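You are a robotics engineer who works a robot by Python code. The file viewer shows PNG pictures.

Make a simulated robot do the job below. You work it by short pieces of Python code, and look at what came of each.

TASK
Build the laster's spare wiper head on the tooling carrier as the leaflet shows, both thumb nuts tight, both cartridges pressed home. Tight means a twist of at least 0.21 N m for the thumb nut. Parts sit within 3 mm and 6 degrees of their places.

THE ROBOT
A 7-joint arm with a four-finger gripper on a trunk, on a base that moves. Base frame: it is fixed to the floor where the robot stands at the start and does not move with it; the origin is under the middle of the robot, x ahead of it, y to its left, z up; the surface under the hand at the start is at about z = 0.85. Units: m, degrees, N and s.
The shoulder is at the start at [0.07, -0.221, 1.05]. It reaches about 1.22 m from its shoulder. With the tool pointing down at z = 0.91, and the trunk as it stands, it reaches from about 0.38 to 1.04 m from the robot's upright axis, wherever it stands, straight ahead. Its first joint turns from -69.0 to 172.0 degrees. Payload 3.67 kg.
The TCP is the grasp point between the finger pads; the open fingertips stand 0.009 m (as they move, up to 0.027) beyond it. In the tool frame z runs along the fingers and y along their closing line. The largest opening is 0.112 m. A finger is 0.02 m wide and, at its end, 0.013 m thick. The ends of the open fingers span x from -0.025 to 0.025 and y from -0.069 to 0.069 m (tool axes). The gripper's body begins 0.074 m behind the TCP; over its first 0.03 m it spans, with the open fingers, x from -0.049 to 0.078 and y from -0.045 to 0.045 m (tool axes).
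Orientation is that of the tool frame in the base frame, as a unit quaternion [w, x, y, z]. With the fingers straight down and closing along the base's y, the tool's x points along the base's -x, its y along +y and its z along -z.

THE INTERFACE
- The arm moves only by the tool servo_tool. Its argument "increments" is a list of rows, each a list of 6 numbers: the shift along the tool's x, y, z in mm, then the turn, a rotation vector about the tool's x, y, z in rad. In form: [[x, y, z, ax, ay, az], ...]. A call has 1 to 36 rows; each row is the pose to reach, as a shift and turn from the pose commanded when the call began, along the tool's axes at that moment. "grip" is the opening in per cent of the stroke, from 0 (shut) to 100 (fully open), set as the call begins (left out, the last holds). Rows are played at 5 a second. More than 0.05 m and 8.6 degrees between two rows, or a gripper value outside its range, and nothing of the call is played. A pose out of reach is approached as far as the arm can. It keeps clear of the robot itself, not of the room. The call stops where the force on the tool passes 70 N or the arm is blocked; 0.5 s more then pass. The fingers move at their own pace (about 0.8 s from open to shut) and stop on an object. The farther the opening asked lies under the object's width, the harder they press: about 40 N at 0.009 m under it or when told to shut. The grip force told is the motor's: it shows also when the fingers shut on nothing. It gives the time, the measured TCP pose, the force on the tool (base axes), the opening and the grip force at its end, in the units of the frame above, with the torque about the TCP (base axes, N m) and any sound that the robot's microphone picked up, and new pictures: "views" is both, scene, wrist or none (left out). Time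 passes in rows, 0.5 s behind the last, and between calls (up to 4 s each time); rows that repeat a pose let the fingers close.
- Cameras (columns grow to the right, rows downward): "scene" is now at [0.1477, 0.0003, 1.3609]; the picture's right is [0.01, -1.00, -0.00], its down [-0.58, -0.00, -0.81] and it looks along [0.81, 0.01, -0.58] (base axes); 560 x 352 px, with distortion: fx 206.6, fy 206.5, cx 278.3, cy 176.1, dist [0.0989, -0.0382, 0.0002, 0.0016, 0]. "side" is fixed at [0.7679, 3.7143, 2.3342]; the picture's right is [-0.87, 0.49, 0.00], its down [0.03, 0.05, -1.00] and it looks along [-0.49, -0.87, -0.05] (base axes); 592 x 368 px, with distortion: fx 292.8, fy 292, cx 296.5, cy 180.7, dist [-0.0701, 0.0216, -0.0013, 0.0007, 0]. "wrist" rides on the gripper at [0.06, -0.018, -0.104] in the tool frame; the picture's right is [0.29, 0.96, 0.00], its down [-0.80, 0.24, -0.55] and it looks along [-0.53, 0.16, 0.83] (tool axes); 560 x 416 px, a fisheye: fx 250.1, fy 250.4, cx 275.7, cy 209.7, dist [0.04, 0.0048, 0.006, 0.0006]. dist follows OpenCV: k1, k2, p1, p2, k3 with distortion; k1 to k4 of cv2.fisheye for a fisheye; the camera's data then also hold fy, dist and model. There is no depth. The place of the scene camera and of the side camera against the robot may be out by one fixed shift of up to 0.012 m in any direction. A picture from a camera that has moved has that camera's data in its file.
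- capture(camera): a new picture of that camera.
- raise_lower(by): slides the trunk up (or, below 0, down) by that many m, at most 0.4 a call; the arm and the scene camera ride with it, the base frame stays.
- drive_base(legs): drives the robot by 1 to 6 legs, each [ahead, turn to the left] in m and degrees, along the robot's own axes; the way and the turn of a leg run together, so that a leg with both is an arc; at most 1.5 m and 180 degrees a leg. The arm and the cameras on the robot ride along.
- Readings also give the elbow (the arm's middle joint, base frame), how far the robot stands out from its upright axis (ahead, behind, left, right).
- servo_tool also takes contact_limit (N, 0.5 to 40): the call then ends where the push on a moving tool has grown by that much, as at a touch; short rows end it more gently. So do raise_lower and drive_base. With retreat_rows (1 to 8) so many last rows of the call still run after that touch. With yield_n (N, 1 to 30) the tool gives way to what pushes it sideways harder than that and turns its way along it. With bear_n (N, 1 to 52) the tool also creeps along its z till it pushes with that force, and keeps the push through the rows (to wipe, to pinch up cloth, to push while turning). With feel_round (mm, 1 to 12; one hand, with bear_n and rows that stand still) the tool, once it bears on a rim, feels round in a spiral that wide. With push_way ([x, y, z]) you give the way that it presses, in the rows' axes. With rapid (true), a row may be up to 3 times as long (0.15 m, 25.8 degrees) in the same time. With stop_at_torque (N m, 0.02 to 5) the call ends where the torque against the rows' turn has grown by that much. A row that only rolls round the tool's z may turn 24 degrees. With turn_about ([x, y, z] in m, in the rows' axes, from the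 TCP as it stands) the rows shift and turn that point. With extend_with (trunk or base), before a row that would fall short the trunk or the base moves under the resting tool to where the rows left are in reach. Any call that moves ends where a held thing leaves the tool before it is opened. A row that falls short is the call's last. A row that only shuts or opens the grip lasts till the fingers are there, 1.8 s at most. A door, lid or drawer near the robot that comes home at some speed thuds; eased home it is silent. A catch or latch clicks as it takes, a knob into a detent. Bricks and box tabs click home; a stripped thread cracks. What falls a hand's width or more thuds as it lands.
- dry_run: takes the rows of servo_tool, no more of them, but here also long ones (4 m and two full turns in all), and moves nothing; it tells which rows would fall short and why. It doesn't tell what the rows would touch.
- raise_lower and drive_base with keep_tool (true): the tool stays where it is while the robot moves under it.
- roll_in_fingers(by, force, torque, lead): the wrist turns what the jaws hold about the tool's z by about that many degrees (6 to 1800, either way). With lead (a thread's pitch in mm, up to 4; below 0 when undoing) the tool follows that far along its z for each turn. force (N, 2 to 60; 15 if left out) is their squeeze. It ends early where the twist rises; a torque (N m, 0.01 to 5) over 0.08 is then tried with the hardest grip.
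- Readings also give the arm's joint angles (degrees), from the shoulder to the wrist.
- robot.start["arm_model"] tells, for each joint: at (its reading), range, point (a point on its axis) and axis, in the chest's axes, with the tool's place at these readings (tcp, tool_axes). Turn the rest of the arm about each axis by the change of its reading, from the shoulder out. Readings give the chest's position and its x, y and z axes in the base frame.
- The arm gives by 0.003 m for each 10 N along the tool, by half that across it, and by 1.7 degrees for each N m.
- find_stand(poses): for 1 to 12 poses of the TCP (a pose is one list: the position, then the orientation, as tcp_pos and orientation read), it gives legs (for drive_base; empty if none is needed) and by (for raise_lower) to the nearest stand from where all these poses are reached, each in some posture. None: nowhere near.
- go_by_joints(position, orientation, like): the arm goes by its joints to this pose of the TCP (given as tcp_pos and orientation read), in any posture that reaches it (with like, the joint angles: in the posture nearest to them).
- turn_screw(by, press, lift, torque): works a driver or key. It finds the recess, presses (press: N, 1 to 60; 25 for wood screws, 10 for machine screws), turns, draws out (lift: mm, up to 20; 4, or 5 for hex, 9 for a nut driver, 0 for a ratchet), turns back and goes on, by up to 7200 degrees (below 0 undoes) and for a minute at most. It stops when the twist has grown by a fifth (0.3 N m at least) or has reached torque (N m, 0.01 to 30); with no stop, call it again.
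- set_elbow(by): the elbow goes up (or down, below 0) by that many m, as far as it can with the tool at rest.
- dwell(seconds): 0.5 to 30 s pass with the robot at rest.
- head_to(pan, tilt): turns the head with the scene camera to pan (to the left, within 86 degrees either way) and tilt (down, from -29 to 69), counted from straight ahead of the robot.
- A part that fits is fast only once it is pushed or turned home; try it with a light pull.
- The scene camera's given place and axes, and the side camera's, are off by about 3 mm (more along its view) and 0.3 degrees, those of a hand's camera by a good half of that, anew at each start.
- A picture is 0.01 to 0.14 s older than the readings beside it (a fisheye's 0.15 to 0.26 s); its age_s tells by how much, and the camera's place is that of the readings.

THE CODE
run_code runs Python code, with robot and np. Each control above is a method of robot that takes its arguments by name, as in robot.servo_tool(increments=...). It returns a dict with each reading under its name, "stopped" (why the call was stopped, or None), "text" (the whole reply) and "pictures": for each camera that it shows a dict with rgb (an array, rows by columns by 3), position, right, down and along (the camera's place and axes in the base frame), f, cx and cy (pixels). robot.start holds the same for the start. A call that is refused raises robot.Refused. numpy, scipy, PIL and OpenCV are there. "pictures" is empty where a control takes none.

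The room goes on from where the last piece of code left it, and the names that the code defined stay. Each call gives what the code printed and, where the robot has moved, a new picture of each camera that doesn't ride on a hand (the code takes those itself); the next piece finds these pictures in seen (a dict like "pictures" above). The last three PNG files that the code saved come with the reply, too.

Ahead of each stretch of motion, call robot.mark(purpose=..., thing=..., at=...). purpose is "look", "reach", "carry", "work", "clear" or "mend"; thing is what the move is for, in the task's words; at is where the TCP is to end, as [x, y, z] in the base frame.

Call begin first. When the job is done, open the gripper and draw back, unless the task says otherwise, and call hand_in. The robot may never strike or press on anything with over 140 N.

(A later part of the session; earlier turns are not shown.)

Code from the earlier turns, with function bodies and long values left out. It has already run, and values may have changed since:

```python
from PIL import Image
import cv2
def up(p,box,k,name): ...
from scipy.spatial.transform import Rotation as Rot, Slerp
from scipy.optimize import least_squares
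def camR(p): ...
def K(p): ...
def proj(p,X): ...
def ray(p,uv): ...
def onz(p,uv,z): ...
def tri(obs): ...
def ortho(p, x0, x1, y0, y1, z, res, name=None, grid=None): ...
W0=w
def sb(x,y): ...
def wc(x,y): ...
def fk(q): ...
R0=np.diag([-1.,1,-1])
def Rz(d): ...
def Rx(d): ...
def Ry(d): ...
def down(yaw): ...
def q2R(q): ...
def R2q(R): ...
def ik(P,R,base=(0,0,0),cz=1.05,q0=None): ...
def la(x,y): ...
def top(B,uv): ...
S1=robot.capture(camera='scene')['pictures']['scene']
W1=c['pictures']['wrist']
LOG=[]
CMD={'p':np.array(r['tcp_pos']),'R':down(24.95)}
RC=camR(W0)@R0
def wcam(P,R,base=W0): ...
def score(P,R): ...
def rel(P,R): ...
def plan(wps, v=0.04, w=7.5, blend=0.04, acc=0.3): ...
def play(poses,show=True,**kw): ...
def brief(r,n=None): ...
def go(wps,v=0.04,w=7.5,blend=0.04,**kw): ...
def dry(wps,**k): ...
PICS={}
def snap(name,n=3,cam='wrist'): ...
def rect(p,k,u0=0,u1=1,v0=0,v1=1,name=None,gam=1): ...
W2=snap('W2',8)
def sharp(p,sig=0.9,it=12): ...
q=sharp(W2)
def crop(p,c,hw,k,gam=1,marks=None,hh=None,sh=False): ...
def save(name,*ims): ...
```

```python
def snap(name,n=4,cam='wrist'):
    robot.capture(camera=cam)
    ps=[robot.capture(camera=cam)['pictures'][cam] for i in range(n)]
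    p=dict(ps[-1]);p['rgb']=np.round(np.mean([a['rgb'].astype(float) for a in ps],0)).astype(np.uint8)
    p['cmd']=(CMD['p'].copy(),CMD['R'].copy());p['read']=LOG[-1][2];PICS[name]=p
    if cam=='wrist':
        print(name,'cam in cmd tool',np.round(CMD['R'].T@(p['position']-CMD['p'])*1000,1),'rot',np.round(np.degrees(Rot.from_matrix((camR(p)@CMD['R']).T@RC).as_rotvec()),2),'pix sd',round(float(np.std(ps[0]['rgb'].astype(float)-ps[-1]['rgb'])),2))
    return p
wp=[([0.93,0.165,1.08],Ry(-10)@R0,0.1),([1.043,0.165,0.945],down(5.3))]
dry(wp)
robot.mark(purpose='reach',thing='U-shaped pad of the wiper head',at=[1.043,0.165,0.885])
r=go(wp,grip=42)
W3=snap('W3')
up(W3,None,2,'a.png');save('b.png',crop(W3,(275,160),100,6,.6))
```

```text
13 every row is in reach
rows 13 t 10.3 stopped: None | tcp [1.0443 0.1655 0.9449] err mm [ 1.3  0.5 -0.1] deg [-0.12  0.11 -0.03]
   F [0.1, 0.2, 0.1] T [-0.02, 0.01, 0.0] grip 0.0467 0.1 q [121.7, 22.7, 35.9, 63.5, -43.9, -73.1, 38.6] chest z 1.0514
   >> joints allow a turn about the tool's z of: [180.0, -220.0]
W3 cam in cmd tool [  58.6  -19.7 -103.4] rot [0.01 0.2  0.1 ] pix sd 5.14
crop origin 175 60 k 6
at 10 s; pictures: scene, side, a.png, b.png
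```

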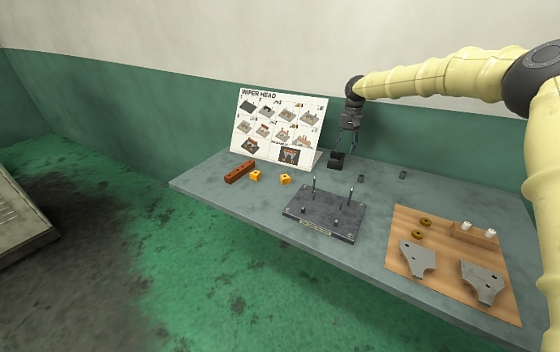

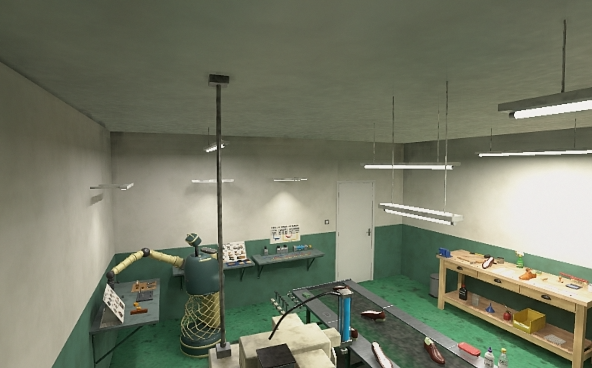

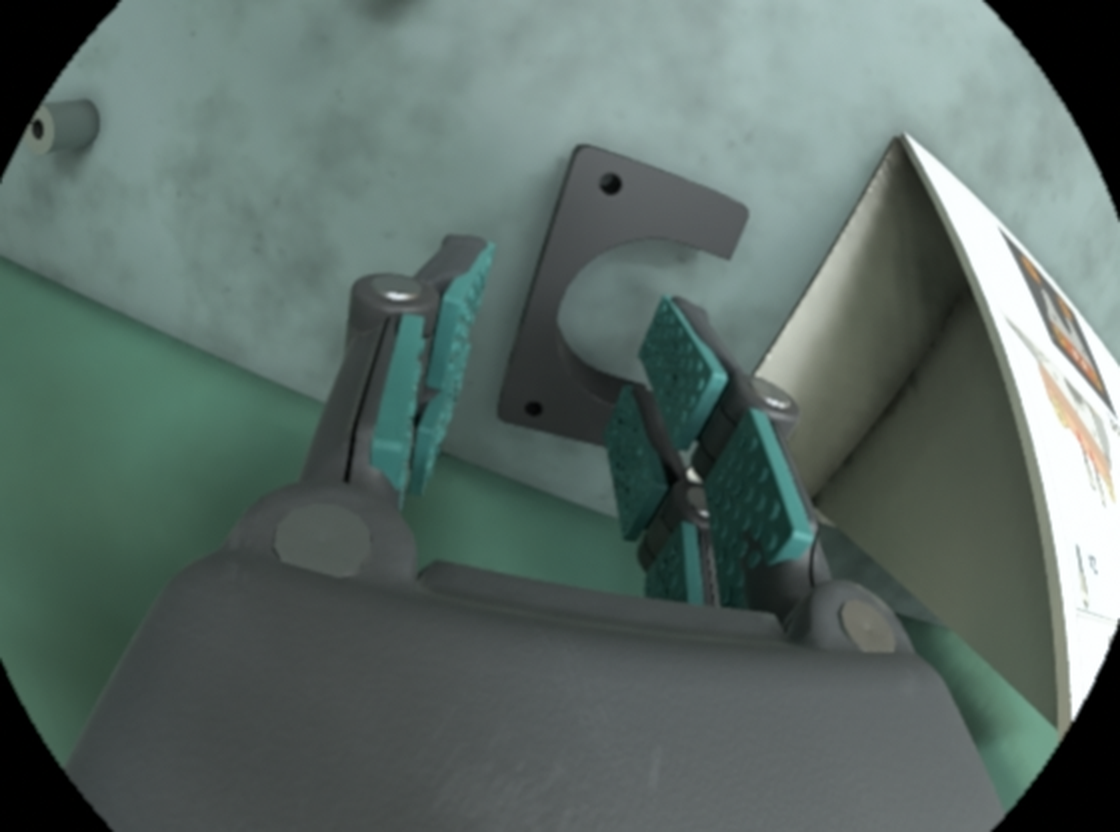

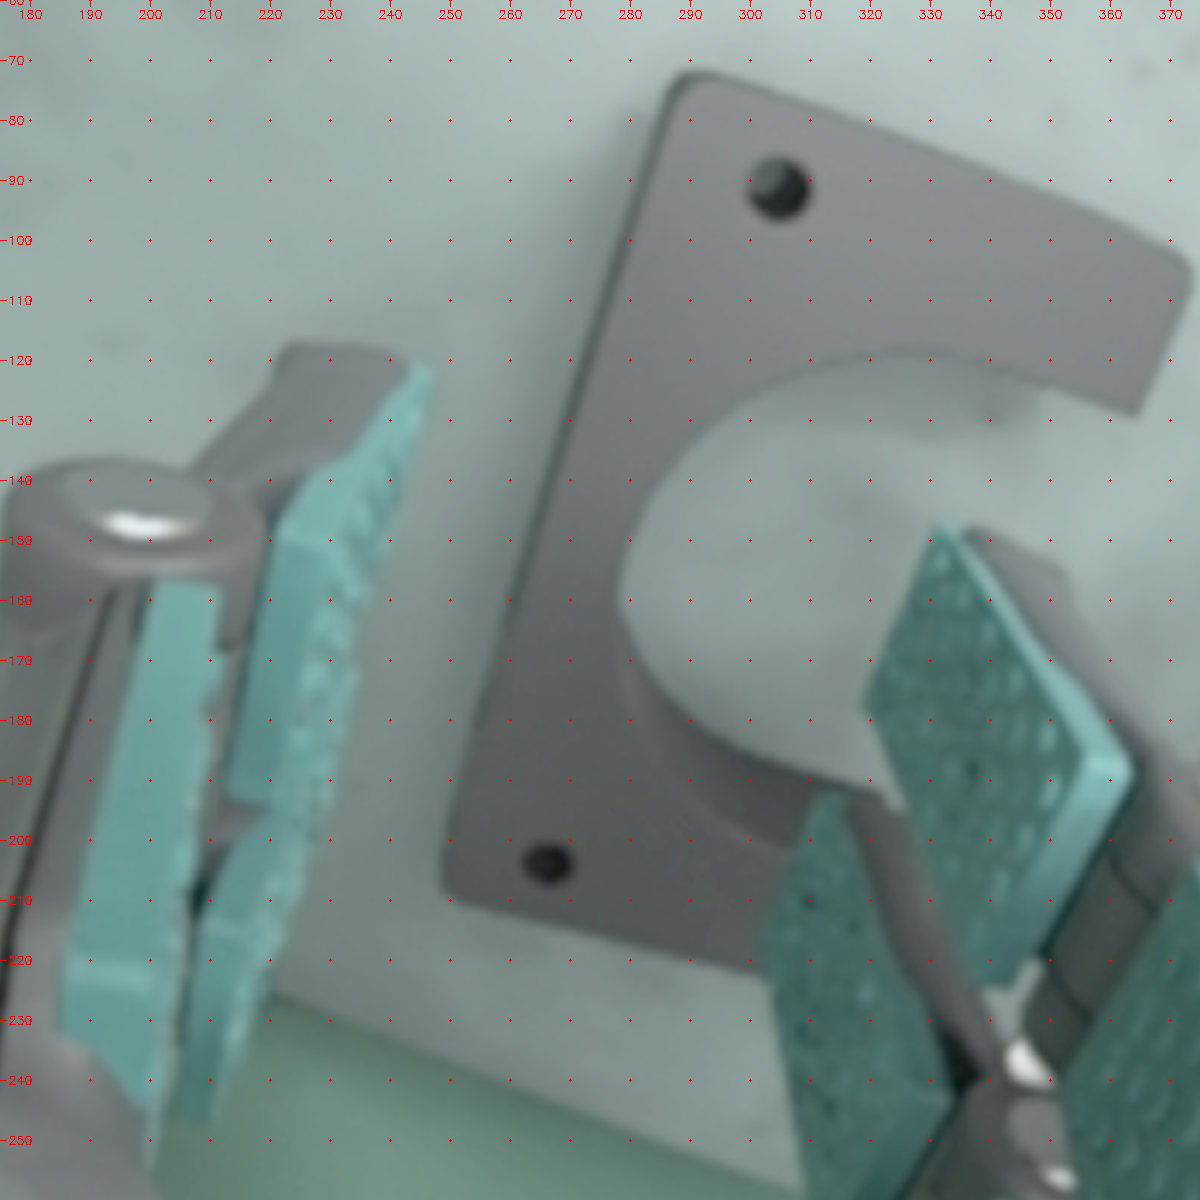

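```python
old=W3['rgb'].astype(float);W3=snap('W3');print(np.mean(W3['rgb']-old),np.std(W3['rgb']-old))
def blob(p,c,rad,dark=True):
    g=p['rgb'].astype(float).mean(2);c=np.array(c,float)
    for it in range(6):
        yy,xx=np.mgrid[-rad:rad+.01:.25,-rad:rad+.01:.25];v=cv2.remap(g.astype(np.float32),(xx+c[0]).astype(np.float32),(yy+c[1]).astype(np.float32),cv2.INTER_CUBIC)
        if not dark: v=-v
        rr=np.hypot(xx,yy);bg=np.median(v[(rr>rad*.85)&(rr<=rad)]);mn=np.percentile(v[rr<=rad],3)
        wt=np.clip(((bg-v)/(bg-mn)-.2)/.2,0,1)*(rr<=rad)
        c=c+[(wt*xx).sum()/wt.sum(),(wt*yy).sum()/wt.sum()]
    return c
hn=[(W1,blob(W1,(237.2,213.1),4)),(W2,blob(W2,(155,73.6),4)),(W3,blob(W3,(305,91.5),9))]
hf=[(W1,(215.6,241.4)),(W2,(180.3,114.7)),(W3,blob(W3,(266.5,204),7))]
print([a[1] for a in hn+hf])
print(tri(hn),tri(hf))
for z in (.872,.875,.878,.881):
    a=onz(W3,hn[2][1],z);b=onz(W3,hf[2][1],z);print(z,a,b,np.linalg.norm(a-b),np.degrees(np.arctan2(b[1]-a[1],b[0]-a[0])))
save('a.png',ortho(W3,0.97,1.12,0.12,0.25,0.876,0.00015,None,0.01))
save('b.png',crop(W1,(150,160),45,8,.6,hh=65),crop(W1,(398,235),55,8,.6,hh=65))
save('c.png',crop(W3,(225,185),35,8,.6,hh=75),crop(W3,(330,210),45,8,.6,hh=75))
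```

```text
W3 cam in cmd tool [  58.6  -19.7 -103.4] rot [0.01 0.2  0.1 ] pix sd 1.41
1.0370750343406594 0.8262245573750463
[array([237.211 , 213.2625]), array([155.035 ,  73.6952]), array([304.9708,  91.6953]), (215.6, 241.4), (180.3, 114.7), array([266.513 , 203.9839])]
(array([0.998 , 0.1645, 0.8755]), [array([0.58, 0.2 ]), array([0.14, 0.22]), array([-1.81, -0.72])]) (array([1.0896, 0.1726, 0.8761]), [array([0.42, 0.15]), array([0.15, 0.34]), array([-1.18, -0.91])])
0.872 [0.9982 0.1663 0.872 ] [1.0925 0.1746 0.872 ] 0.09467388451289288 5.0219948135559935
0.875 [0.998  0.1658 0.875 ] [1.0907 0.174  0.875 ] 0.09306378443614308 5.021994813555988
0.878 [0.9978 0.1654 0.878 ] [1.0889 0.1734 0.878 ] 0.09145368435939306 5.0219948135559775
0.881 [0.9976 0.1649 0.881 ] [1.0871 0.1728 0.881 ] 0.08984358428264327 5.021994813555989
crop origin 105 95 k 8
crop origin 343 170 k 8
crop origin 190 110 k 8
crop origin 285 135 k 8
at 10 s; pictures: a.png, b.png, c.png
```

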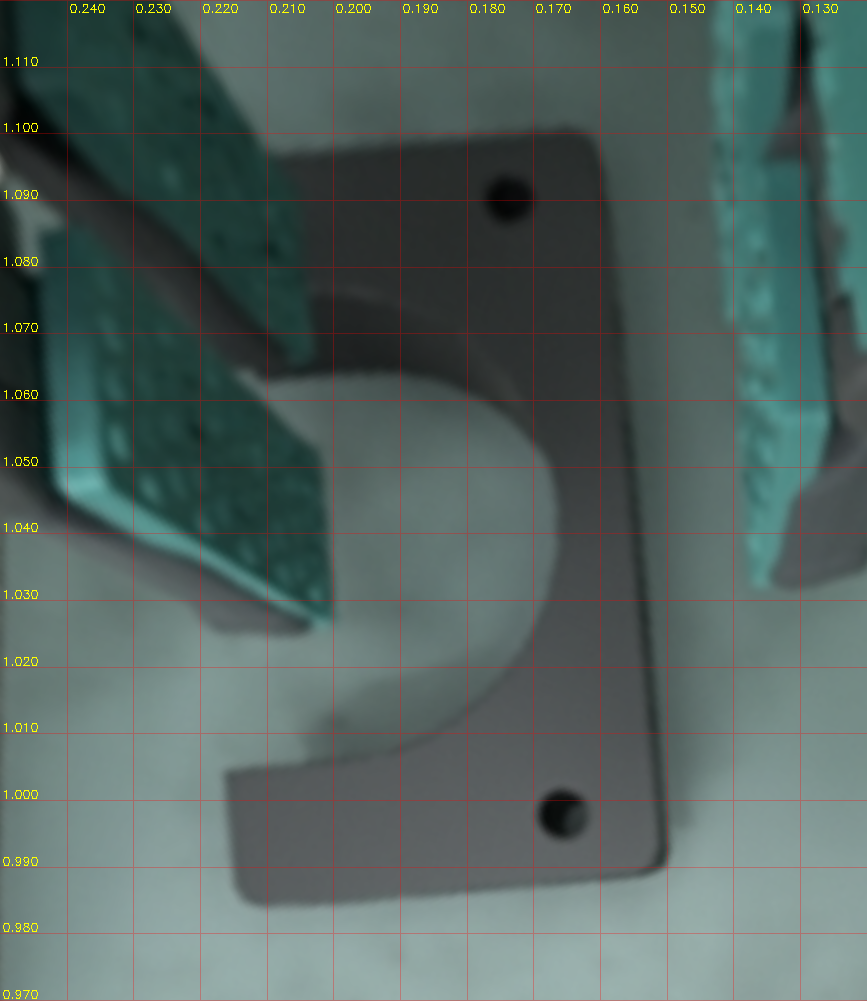

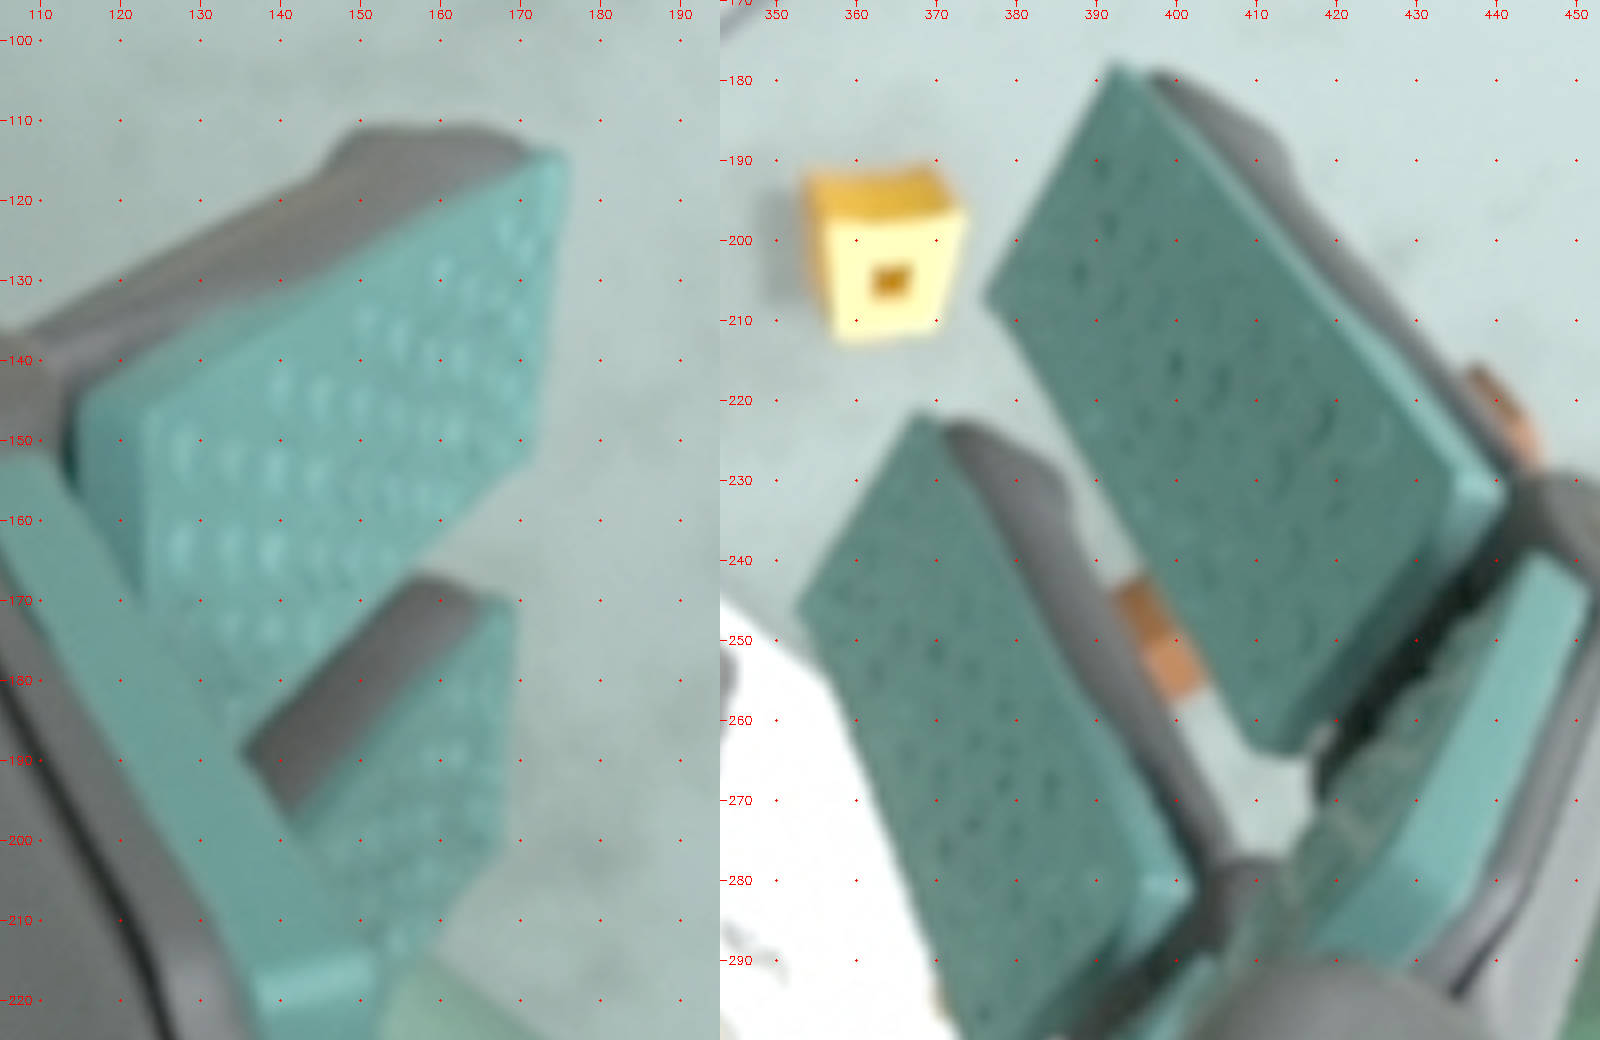

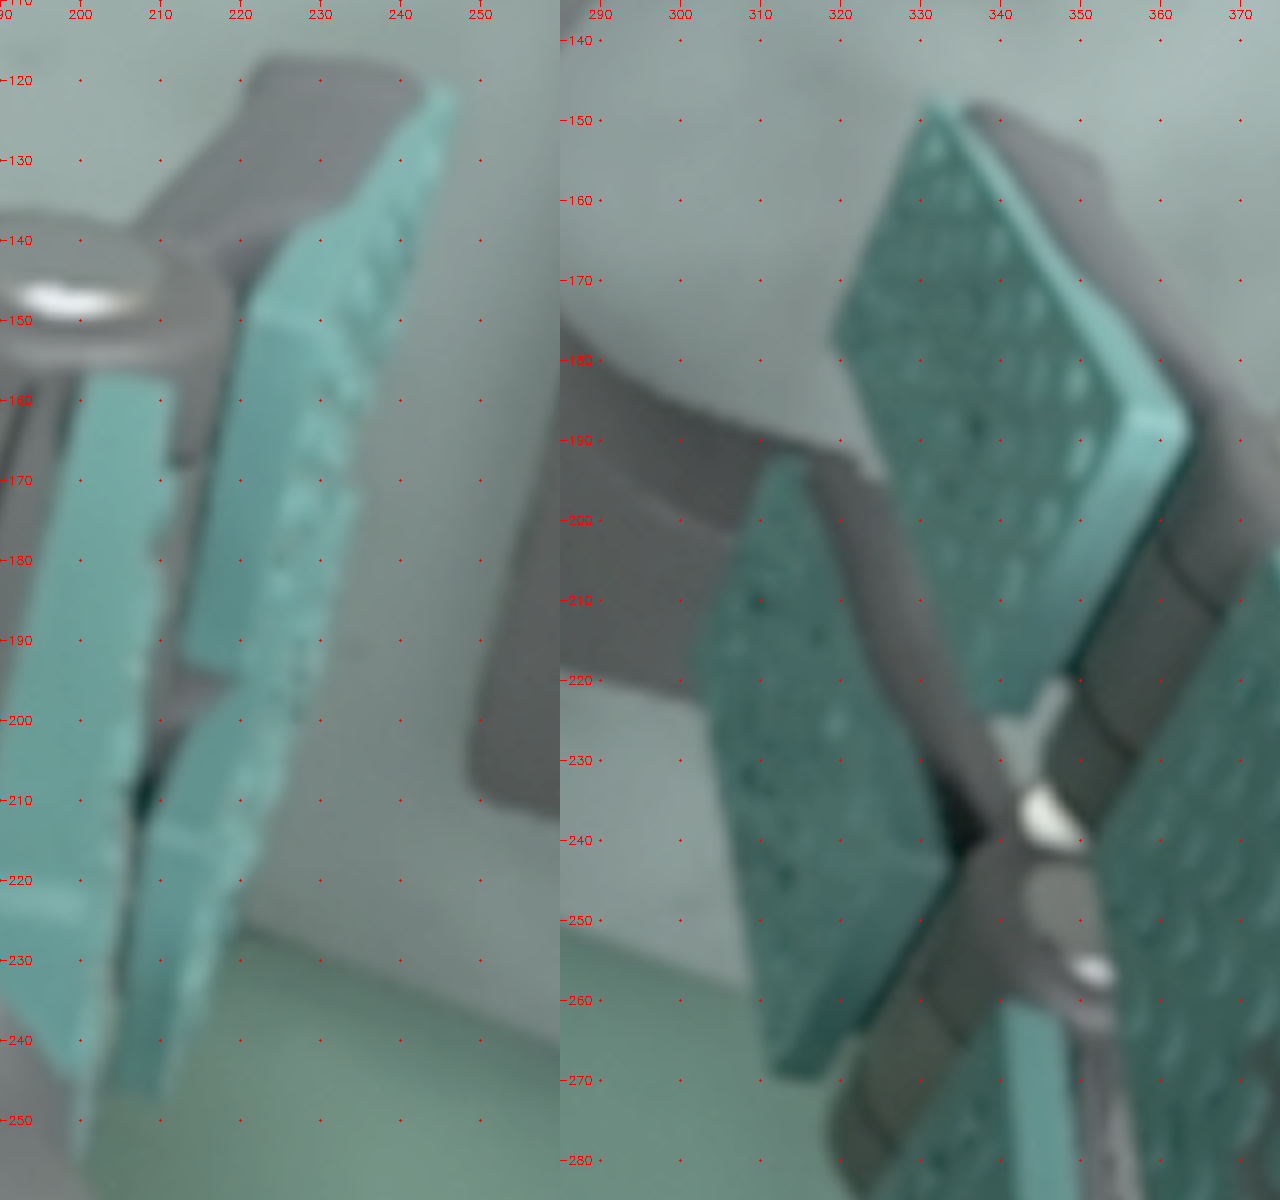

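```python
pad=[(0,1,'o',0,(391.7,176.8)),(0,1,'i',0,(375.3,207.2)),(0,1,'-i',0,(367.3,220.7)),(0,1,'-o',0,(352,246.2)),(0,1,'o',1,(434.5,229.5)),(0,1,'i',1,(409,263.5)),(0,1,'-i',1,(395,279.5)),
(0,-1,'o',0,(176.3,113.5)),(0,-1,'i',0,(171.6,152.3)),(0,-1,'-i',0,(169.9,169.8)),(0,-1,'-o',0,(167.7,202)),(0,-1,'o',1,(123,146)),
(1,1,'o',0,(331,146.3)),(1,1,'i',0,(318.6,177.3)),(1,1,'-i',0,(311.5,191.5)),(1,1,'-o',0,(301,217.5)),(1,1,'o',1,(355.5,187)),(1,1,'i',1,(337.3,224)),(1,1,'-i',1,(326,242)),(1,1,'-o',1,(311.5,270)),
(1,-1,'o',0,(247.7,120.5)),(1,-1,'o',1,(231,150)),(1,-1,'-o',1,(210.5,248))]
RCm=Rot.from_matrix([camR(W0)@R0,camR(W1)@down(24.95),camR(W2)@W2['cmd'][1],camR(W3)@W3['cmd'][1]]).mean().as_matrix()
TCm=np.array([0.0603,-0.0189,-0.104])
def tcam(t,Rm):
    d=dict(W0);d.update(position=t,right=Rm[0],down=Rm[1],along=Rm[2]);return d
def f(x,sr=.2):
    c=tcam(TCm+x[:3]/1000,RCm@Rot.from_rotvec(np.radians(x[3:6])).as_matrix().T);o=[]
    for g,s_,k,tp,uv in pad:
        X={'o':x[6],'i':x[7],'-i':-x[7],'-o':-x[6]}[k];Y=s_*([56.1,23.35][g]+x[11]);Z=x[8+g]-tp*x[10]
        o+=list((proj(c,np.array([X,Y,Z])/1000)-uv)/(.4 if tp==0 else .8))
    return np.r_[o,x[:3]/2,x[3:6]/sr,(x[8]-9)/.7,(x[6]-25)/1,x[11]/.7]
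for sr in (.2,1):
    s_=least_squares(f,[0,0,0,0,0,0,25,5,9,25,35,0],args=(sr,));print(np.round(s_.x,2),np.round(np.sqrt(np.diag(np.linalg.inv(s_.jac.T@s_.jac))),2),np.round(s_.fun,1))
```

```text
[-1.42  0.32 -1.4  -0.08  0.38 -0.03 25.29  5.13  9.17 27.01 46.67  1.08] [0.34 0.33 0.79 0.12 0.14 0.08 0.13 0.09 0.66 0.73 0.31 0.18] [ 0.6 -0.4 -0.  -1.  -0.4  0.4  0.3 -0.9  0.7  0.1 -1.1  2.4  0.5  2.
 -0.1  0.3 -0.6 -0.7 -0.7  0.2 -1.1 -1.6  3.3  0.9  1.4 -0.1  0.4 -0.8
  2.8 -0.   1.   0.  -1.1 -2.6 -3.5  0.3 -1.  -0.5 -3.   1.1 -3.2  0.8
  2.6  0.2  2.   2.4 -0.7  0.2 -0.7 -0.4  1.9 -0.2  0.2  0.3  1.5]
[-1.96  0.25 -1.79 -0.09  0.68 -0.05 25.25  5.13  9.22 27.23 46.96  1.14] [0.4  0.42 0.8  0.15 0.18 0.09 0.13 0.09 0.66 0.74 0.33 0.18] [ 0.1 -0.4 -0.2 -1.  -0.4  0.4  0.4 -0.8  1.1 -0.2 -0.6  2.4  1.   2.1
  0.1  0.5 -0.5 -0.7 -0.7  0.2 -1.3 -1.5  3.2  0.4  1.   0.2  0.2 -0.6
  2.6  0.1  1.   0.1 -1.  -2.8 -3.3  0.1 -0.7 -0.6 -2.7  1.1 -3.3  1.2
  2.6 -0.1  1.9  2.3 -1.   0.1 -0.9 -0.1  0.7 -0.1  0.3  0.3  1.6]
at 10 s; pictures: none, as the robot has not moved
```

```python
s_=least_squares(f,[0,0,0,0,0,0,25,5,9,25,35,0],args=(.2,))
TC=TCm+s_.x[:3]/1000*[1,1,.5];RC=RCm@Rot.from_rotvec(np.radians(s_.x[3:6])).as_matrix().T
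def grip(g,n=1,**kw): return play([(CMD['p'].copy(),CMD['R'].copy())]*n,grip=g,**kw)
robot.mark(purpose='reach',thing='U-shaped pad of the wiper head',at=[1.0438,0.166,0.885])
r=go([([1.0438,0.166,0.885],down(5.0))],v=0.025)
r=grip(0)
W4=snap('W4');up(W4,None,2,'a.png');save('b.png',crop(W4,(285,190),80,5,.6,hh=120))
```

```text
rows 6 t 11.9 stopped: None | tcp [1.0432 0.1645 0.8849] err mm [-0.6 -1.5 -0.1] deg [-0.01  0.23 -0.19]
   F [-0.2, 1.3, -0.6] T [-0.01, -0.01, -0.02] grip 0.0467 0.1 q [118.7, 22.7, 35.1, 64.8, -44.7, -68.8, 39.8] chest z 1.0497
   >> joints allow a turn about the tool's z of: [180.0, -220.0]
rows 1 t 13.4 stopped: None | tcp [1.0447 0.1667 0.8852] err mm [0.9 0.7 0.2] deg [ 0.1   0.23 -0.19]
   F [0.6, 1.0, 1.3] T [-0.01, 0.07, -0.02] grip 0.0223 39.3 q [118.7, 22.6, 35.1, 64.7, -44.5, -68.9, 39.8] chest z 1.0497
   >> mean force: [-0.06, -0.13, 0.65]
   >> joints allow a turn about the tool's z of: [180.0, -220.0]
W4 cam in cmd tool [  60.5  -17.7 -104.7] rot [ 0.   -0.23  0.16] pix sd 2.13
crop origin 205 70 k 5
at 13 s; pictures: scene, side, a.png, b.png
```

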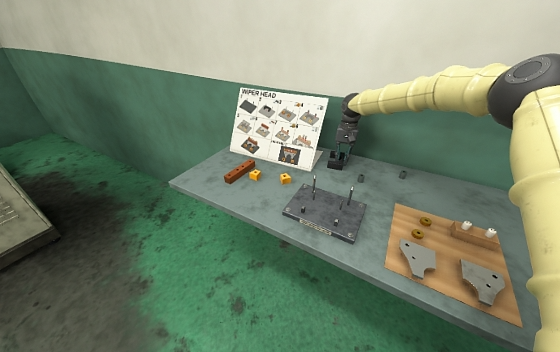

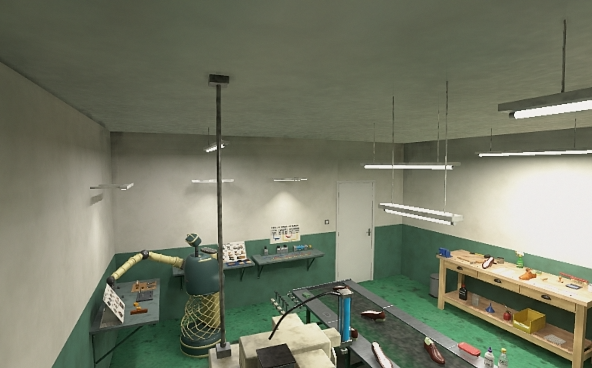

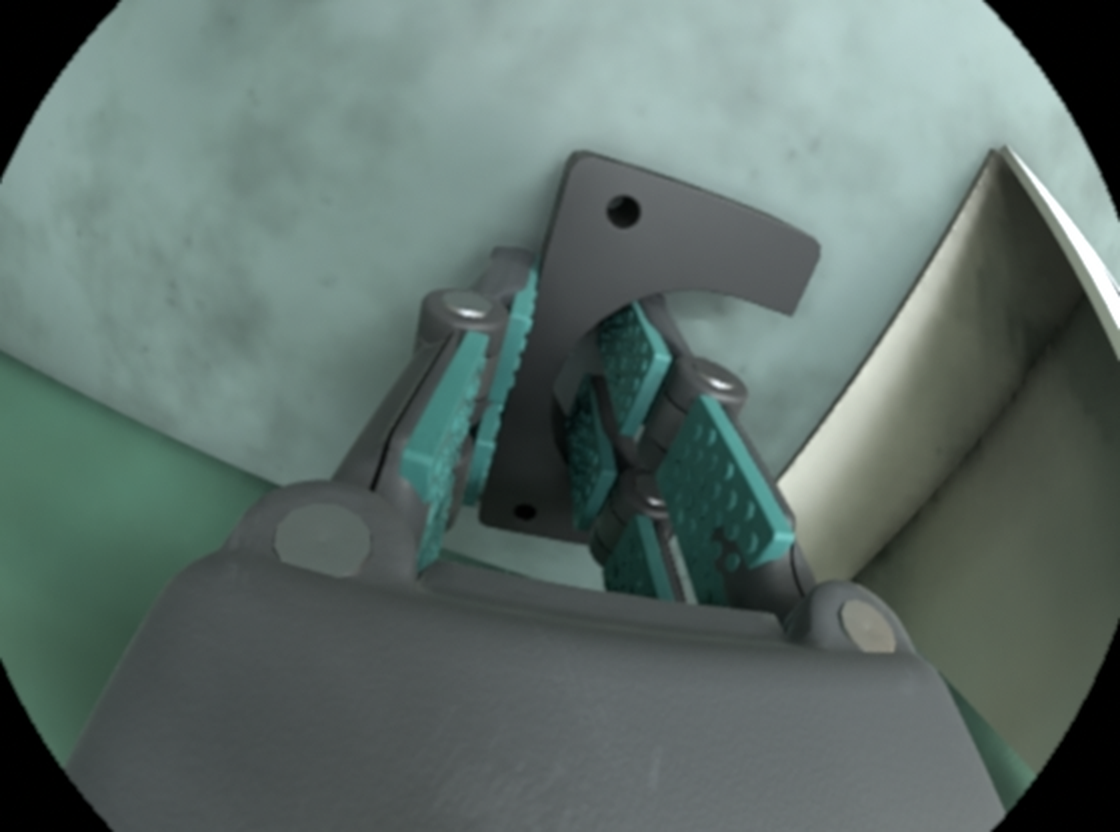

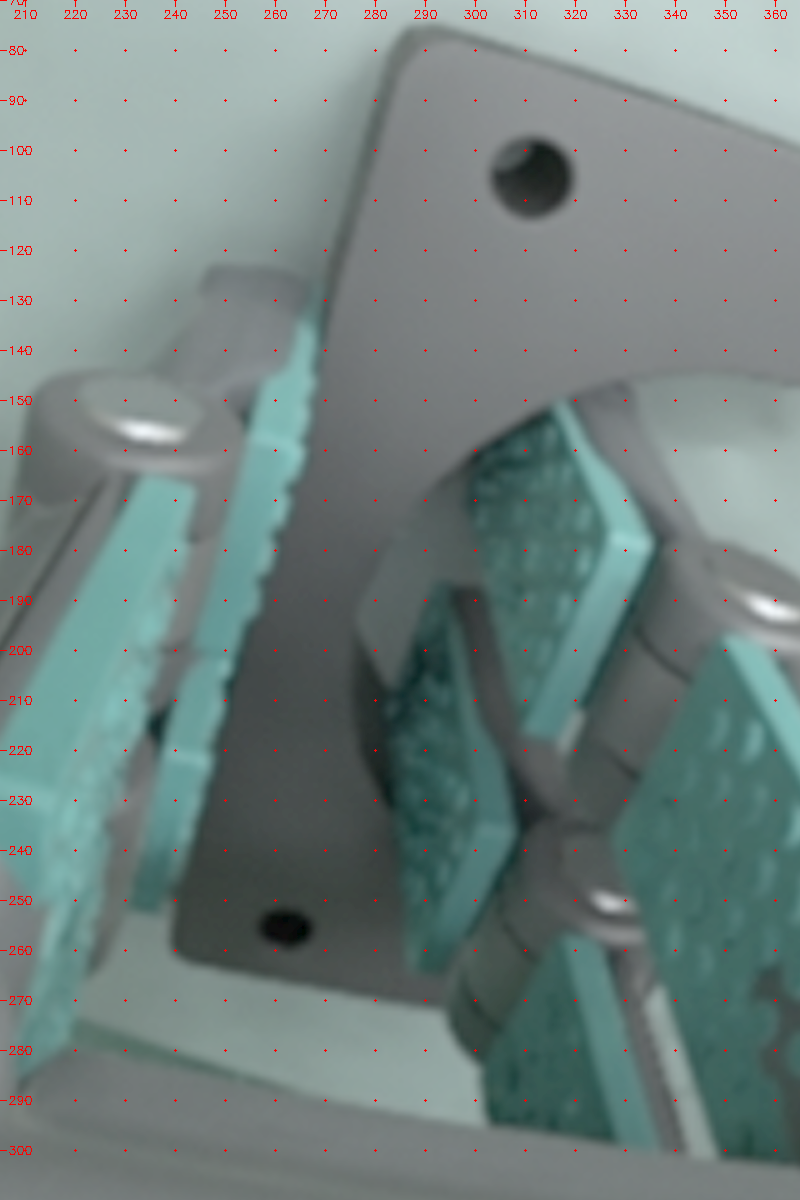

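```python
wp=[([1.04,0.166,0.96],down(5.0),0.05),([0.865,0.152,1.01],down(72))]
dry(wp)
robot.mark(purpose='carry',thing='U-shaped pad of the wiper head',at=[0.737,0.151,0.903])
r=go(wp)
W5=snap('W5');up(W5,None,2,'a.png');save('b.png',crop(W5,(425,170),125,5,.7,hh=130))
```

```text
14 every row is in reach
rows 14 t 15.2 stopped: stopped in row 8: the held thing left the tool; the commanded pose is now the measured one | tcp [0.9653 0.1596 0.9814] err mm [ 0.  -0.4  0. ] deg [-0.19 -0.18 -0.08]
   F [0.6, 0.3, -0.6] T [-0.03, 0.02, 0.01] grip 0.0 32.6 q [128.7, 28.1, 39.9, 78.8, -49.7, -72.9, 20.1] chest z 1.0503
   >> joints allow a turn about the tool's z of: [200.0, -200.0]
   >> stopped in row 8: the held thing left the tool; the commanded pose is now the measured one
W5 cam in cmd tool [  61.5  -20.  -103.1] rot [ 0.04 -0.31 -0.03] pix sd 3.83
crop origin 300 40 k 5
at 15 s; pictures: scene, side, a.png, b.png
```

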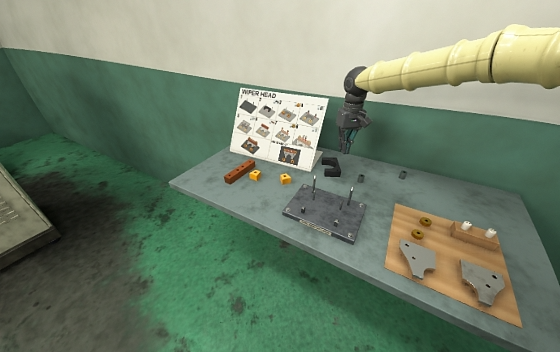

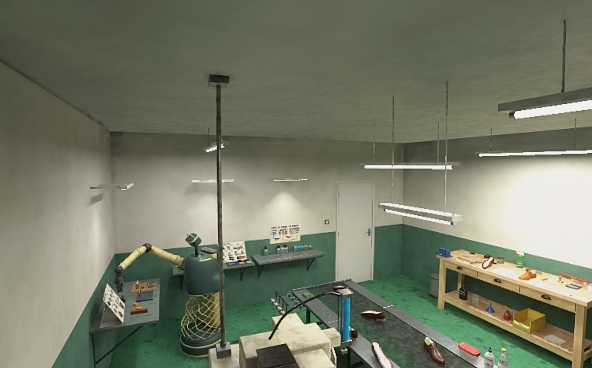

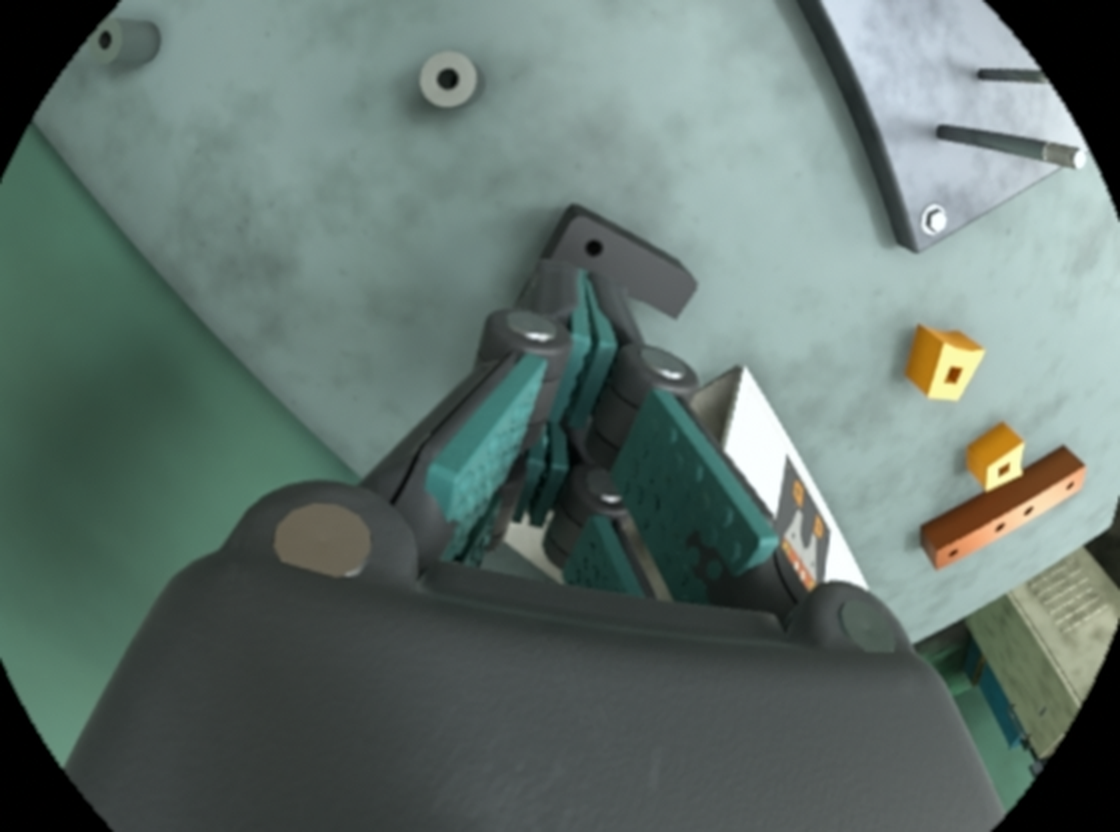

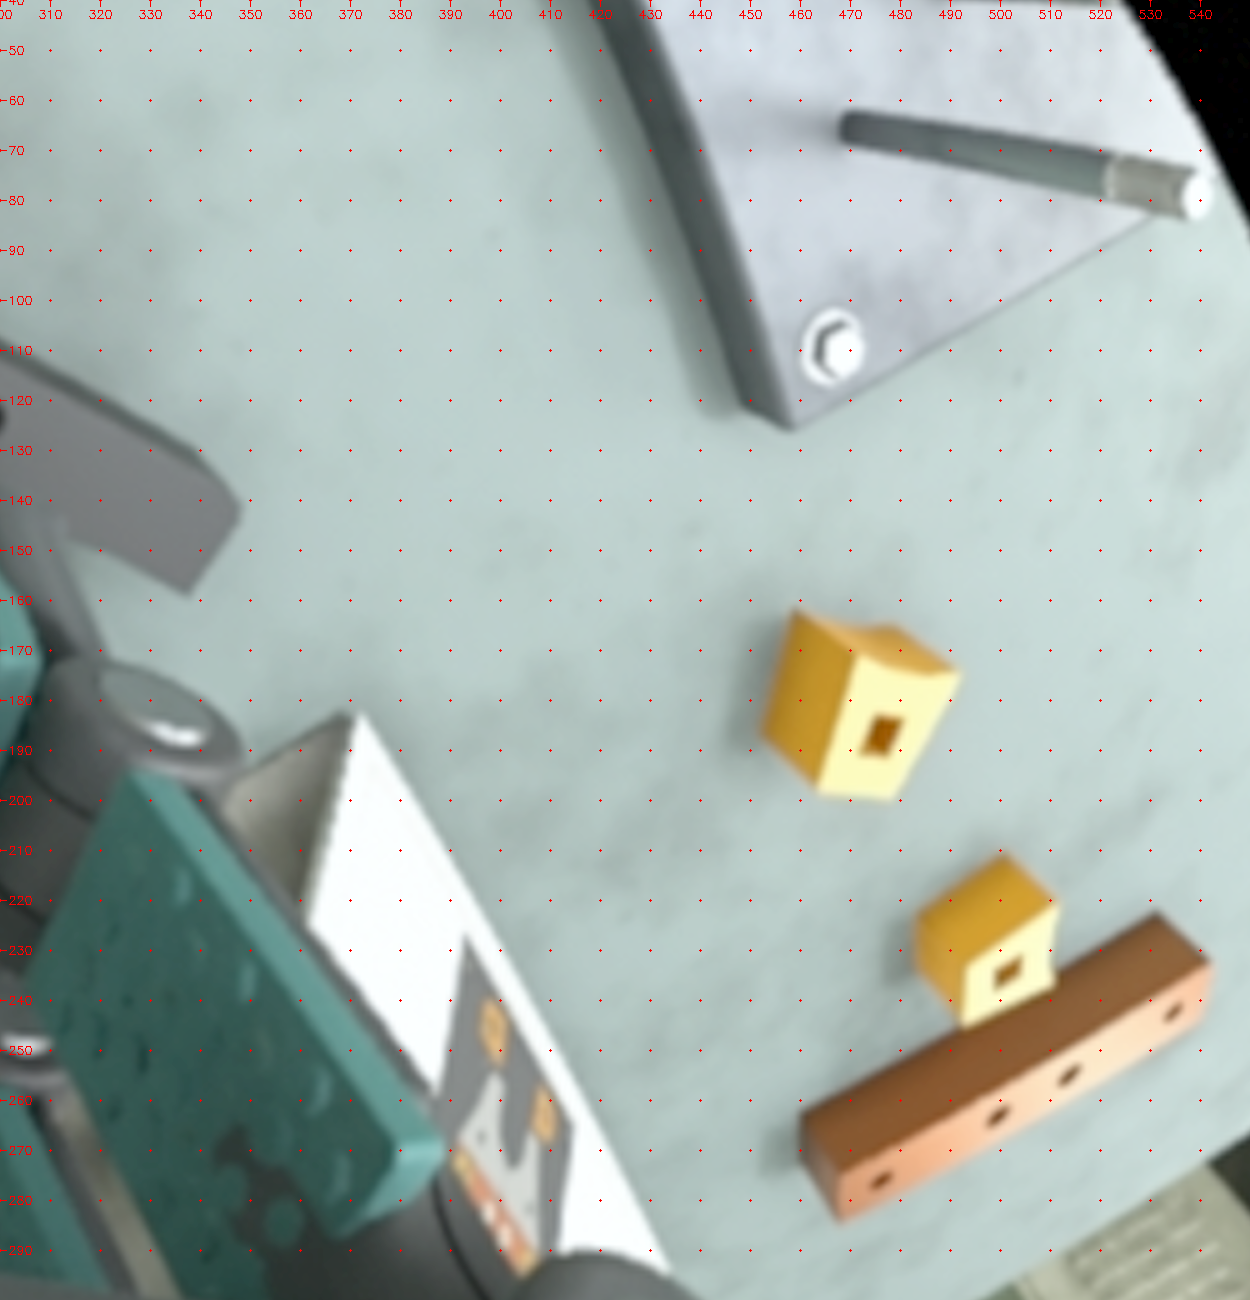

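```python
print(r['text'])
S5=snap('S5',4,'scene');W5=snap('W5')
save('a.png',crop(S5,(332,165),25,14,.6),crop(S1,(332,165),25,14,.6))
save('b.png',ortho(W5,0.89,1.09,0.11,0.30,0.876,0.0003,None,0.02),ortho(S5,0.89,1.09,0.11,0.30,0.886,0.0003,None,0.02))
h=blob(W5,(297,123.7),7);print(h,onz(W5,h,.876),onz(W5,(337.7,159.2),.876),onz(W5,(372,182),.849))
print(onz(W3,(452,66),.849),onz(W1,(301,211),.849))
```

```text
time: 15.2
tcp_pos: [0.9653, 0.1596, 0.9814]
orientation: [0.001, -0.29, 0.957, -0.002]
ft_force: [0.6, 0.3, -0.6]
torque: [-0.03, 0.02, 0.01]
grip_width: 0.0
grip_force: 32.6
joint angles: [128.7, 28.1, 39.9, 78.8, -49.7, -72.9, 20.1]
elbow: [0.6628, -0.1992, 1.3212]
joints allow a turn about the tool's z of: [200.0, -200.0]
trunk travel left (down, up): [-0.498, 0.342]
robot x, y, heading: [0.0641, 0.0163, 24.4]
stands out: [0.937, 0.28, 0.3, 0.544]
chest position: [0.0688, 0.015, 1.0503]
chest axes: [[0.9076, 0.4197, -0.0007], [-0.4197, 0.9076, 0.0004], [0.0008, -0.0001, 1.0]]
head pan, tilt: [0.4, 35.6]
stopped in row 8: the held thing left the tool; the commanded pose is now the measured one
W5 cam in cmd tool [  61.5  -20.  -103.1] rot [ 0.04 -0.31 -0.03] pix sd 1.83
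crop origin 307 140 k 14
crop origin 307 140 k 14
[296.4039 123.6884] [0.9448 0.1602 0.876 ] [0.935  0.2093 0.876 ] [0.9195 0.269  0.849 ]
[0.9191 0.273  0.849 ] [0.9218 0.268  0.849 ]
at 15 s; pictures: a.png, b.png
```

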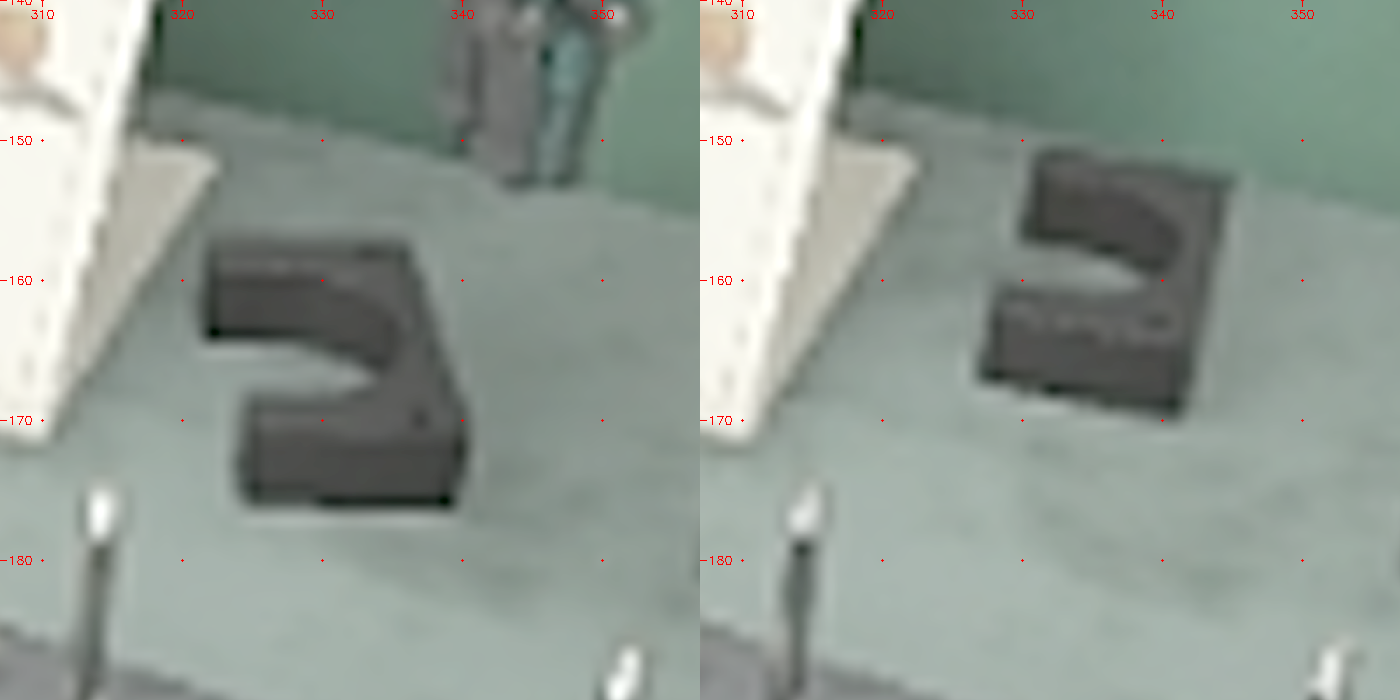

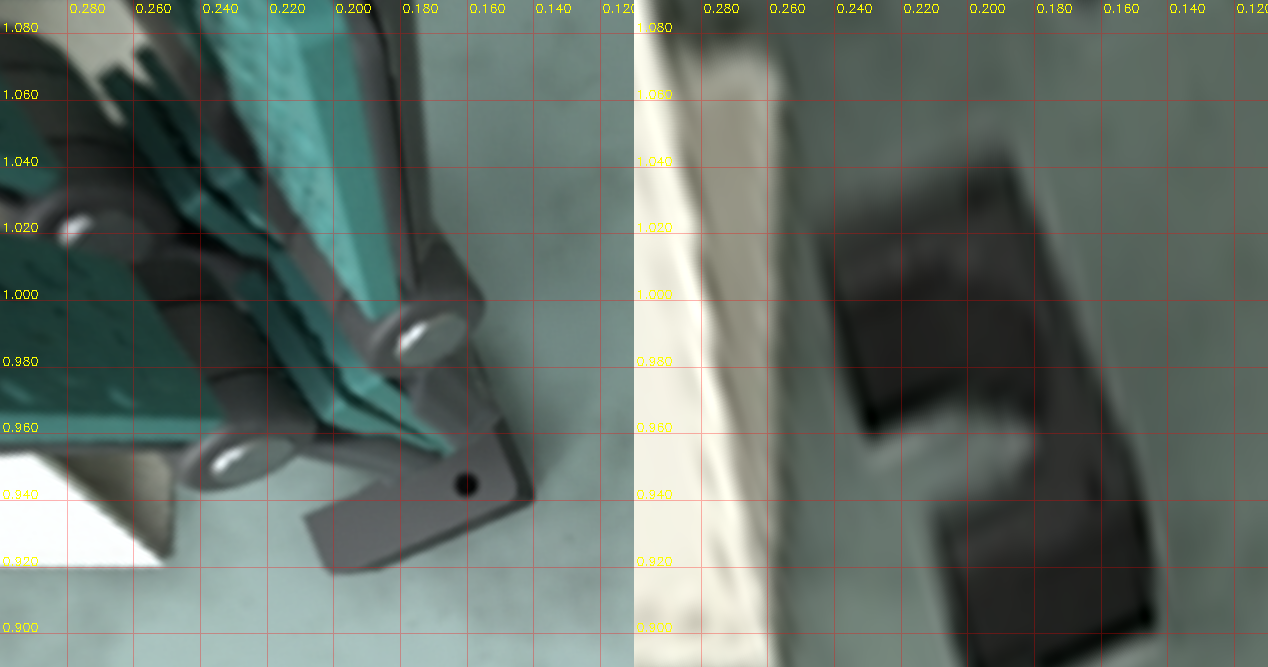

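```python
def tc(p): 
    d=tcam(TC,RC);d['rgb']=p['rgb'];return d
def cc(p):
    return wcam(*p['cmd'],base=p)
a=blob(W4,(311.3,105.5),12);b=blob(W4,(262.2,255.7),8);print(a,b)
for z in (.006,.008,.010):
    A=onz(tc(W4),a,z);B=onz(tc(W4),b,z);print(z,A,B,np.linalg.norm(A-B))
def local(p,o,yaw):
    d=dict(p);Rl=Rz(yaw)
    d['position']=Rl.T@(p['position']-np.array([o[0],o[1],0]))
    for k in('right','down','along'): d[k]=Rl.T@p[k]
    return d
save('a.png',ortho(local(cc(W3),(1.0438,0.166),5),-.065,.065,-.03,.06,.877,.00015,None,.01),ortho(local(cc(W4),(1.0438,0.166),5),-.065,.065,-.03,.06,.877,.00015,None,.01))
```

```text
[311.3858 105.4582] [261.9979 255.3268]
0.006 [0.0457 0.0018 0.006 ] [-0.0448  0.0041  0.006 ] 0.09058369659542002
0.008 [0.0455 0.0022 0.008 ] [-0.0467  0.0045  0.008 ] 0.09222027397890485
0.01 [0.0453 0.0026 0.01  ] [-0.0486  0.0049  0.01  ] 0.09385685136238969
at 15 s; pictures: a.png
```

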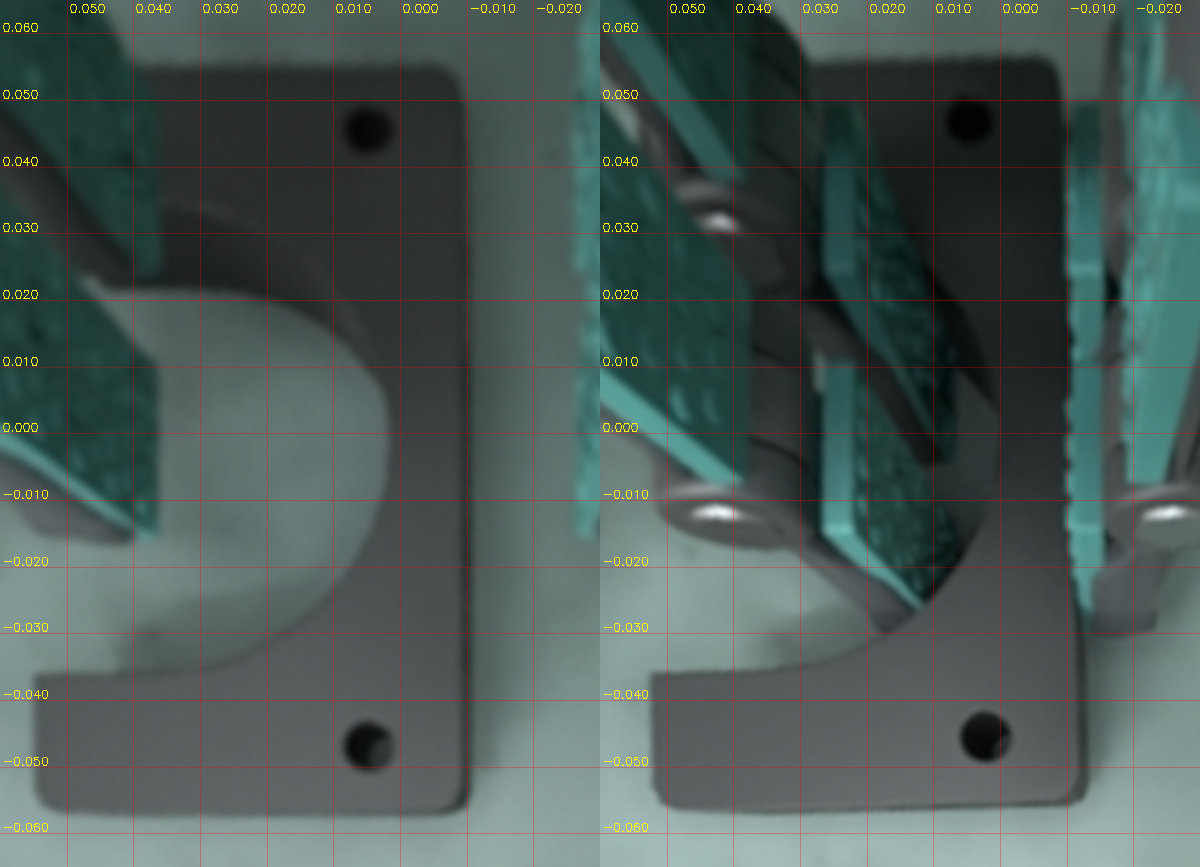

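```python
for a,b in [((87,143),(461,241)),((198,145),(387,198)),((266,163),(331,181))]:
    s_=least_squares(lambda x:np.r_[proj(tcam(TC,RC),x*[1,-1,1])-a,proj(tcam(TC,RC),x)-b],[.025,.05,-.03]);print('knuckle',s_.x,s_.fun)
G=np.array([0.987,0.1785,0])+Rz(23.4)@[-0.026,0.0175,0.879]
robot.mark(purpose='mend',thing='U-shaped pad of the wiper head',at=list(G))
r=go([(G+[0,0,0.05],down(23.4))],v=0.02,grip=72)
W6=snap('W6');up(W6,None,2,'a.png')
save('b.png',ortho(local(cc(W6),G,23.4),-.045,.095,-.05,.05,.877,.00015,None,.01))
```

```text
knuckle [ 0.0266  0.068  -0.0426] [ 0.0449 -0.2001 -0.0785  0.259 ]
knuckle [ 0.0271  0.0358 -0.0266] [ 0.0592 -0.2455 -0.0908  0.2779]
knuckle [ 0.0264  0.0121 -0.0253] [ 0.0686 -0.2529 -0.0794  0.2644]
rows 7 t 17.7 stopped: None | tcp [0.9554 0.1815 0.9303] err mm [-0.8 -2.7  1.3] deg [-0.22 -0.05  0.03]
   F [-0.3, -0.5, -0.6] T [-0.01, 0.0, 0.02] grip 0.0814 0.1 q [126.4, 25.7, 37.9, 80.1, -49.1, -67.9, 31.9] chest z 1.0503
   >> joints allow a turn about the tool's z of: [190.0, -210.0]
W6 cam in cmd tool [  61.5  -21.3 -103.9] rot [ 0.15 -0.33 -0.11] pix sd 3.31
at 18 s; pictures: scene, side, a.png, b.png
```

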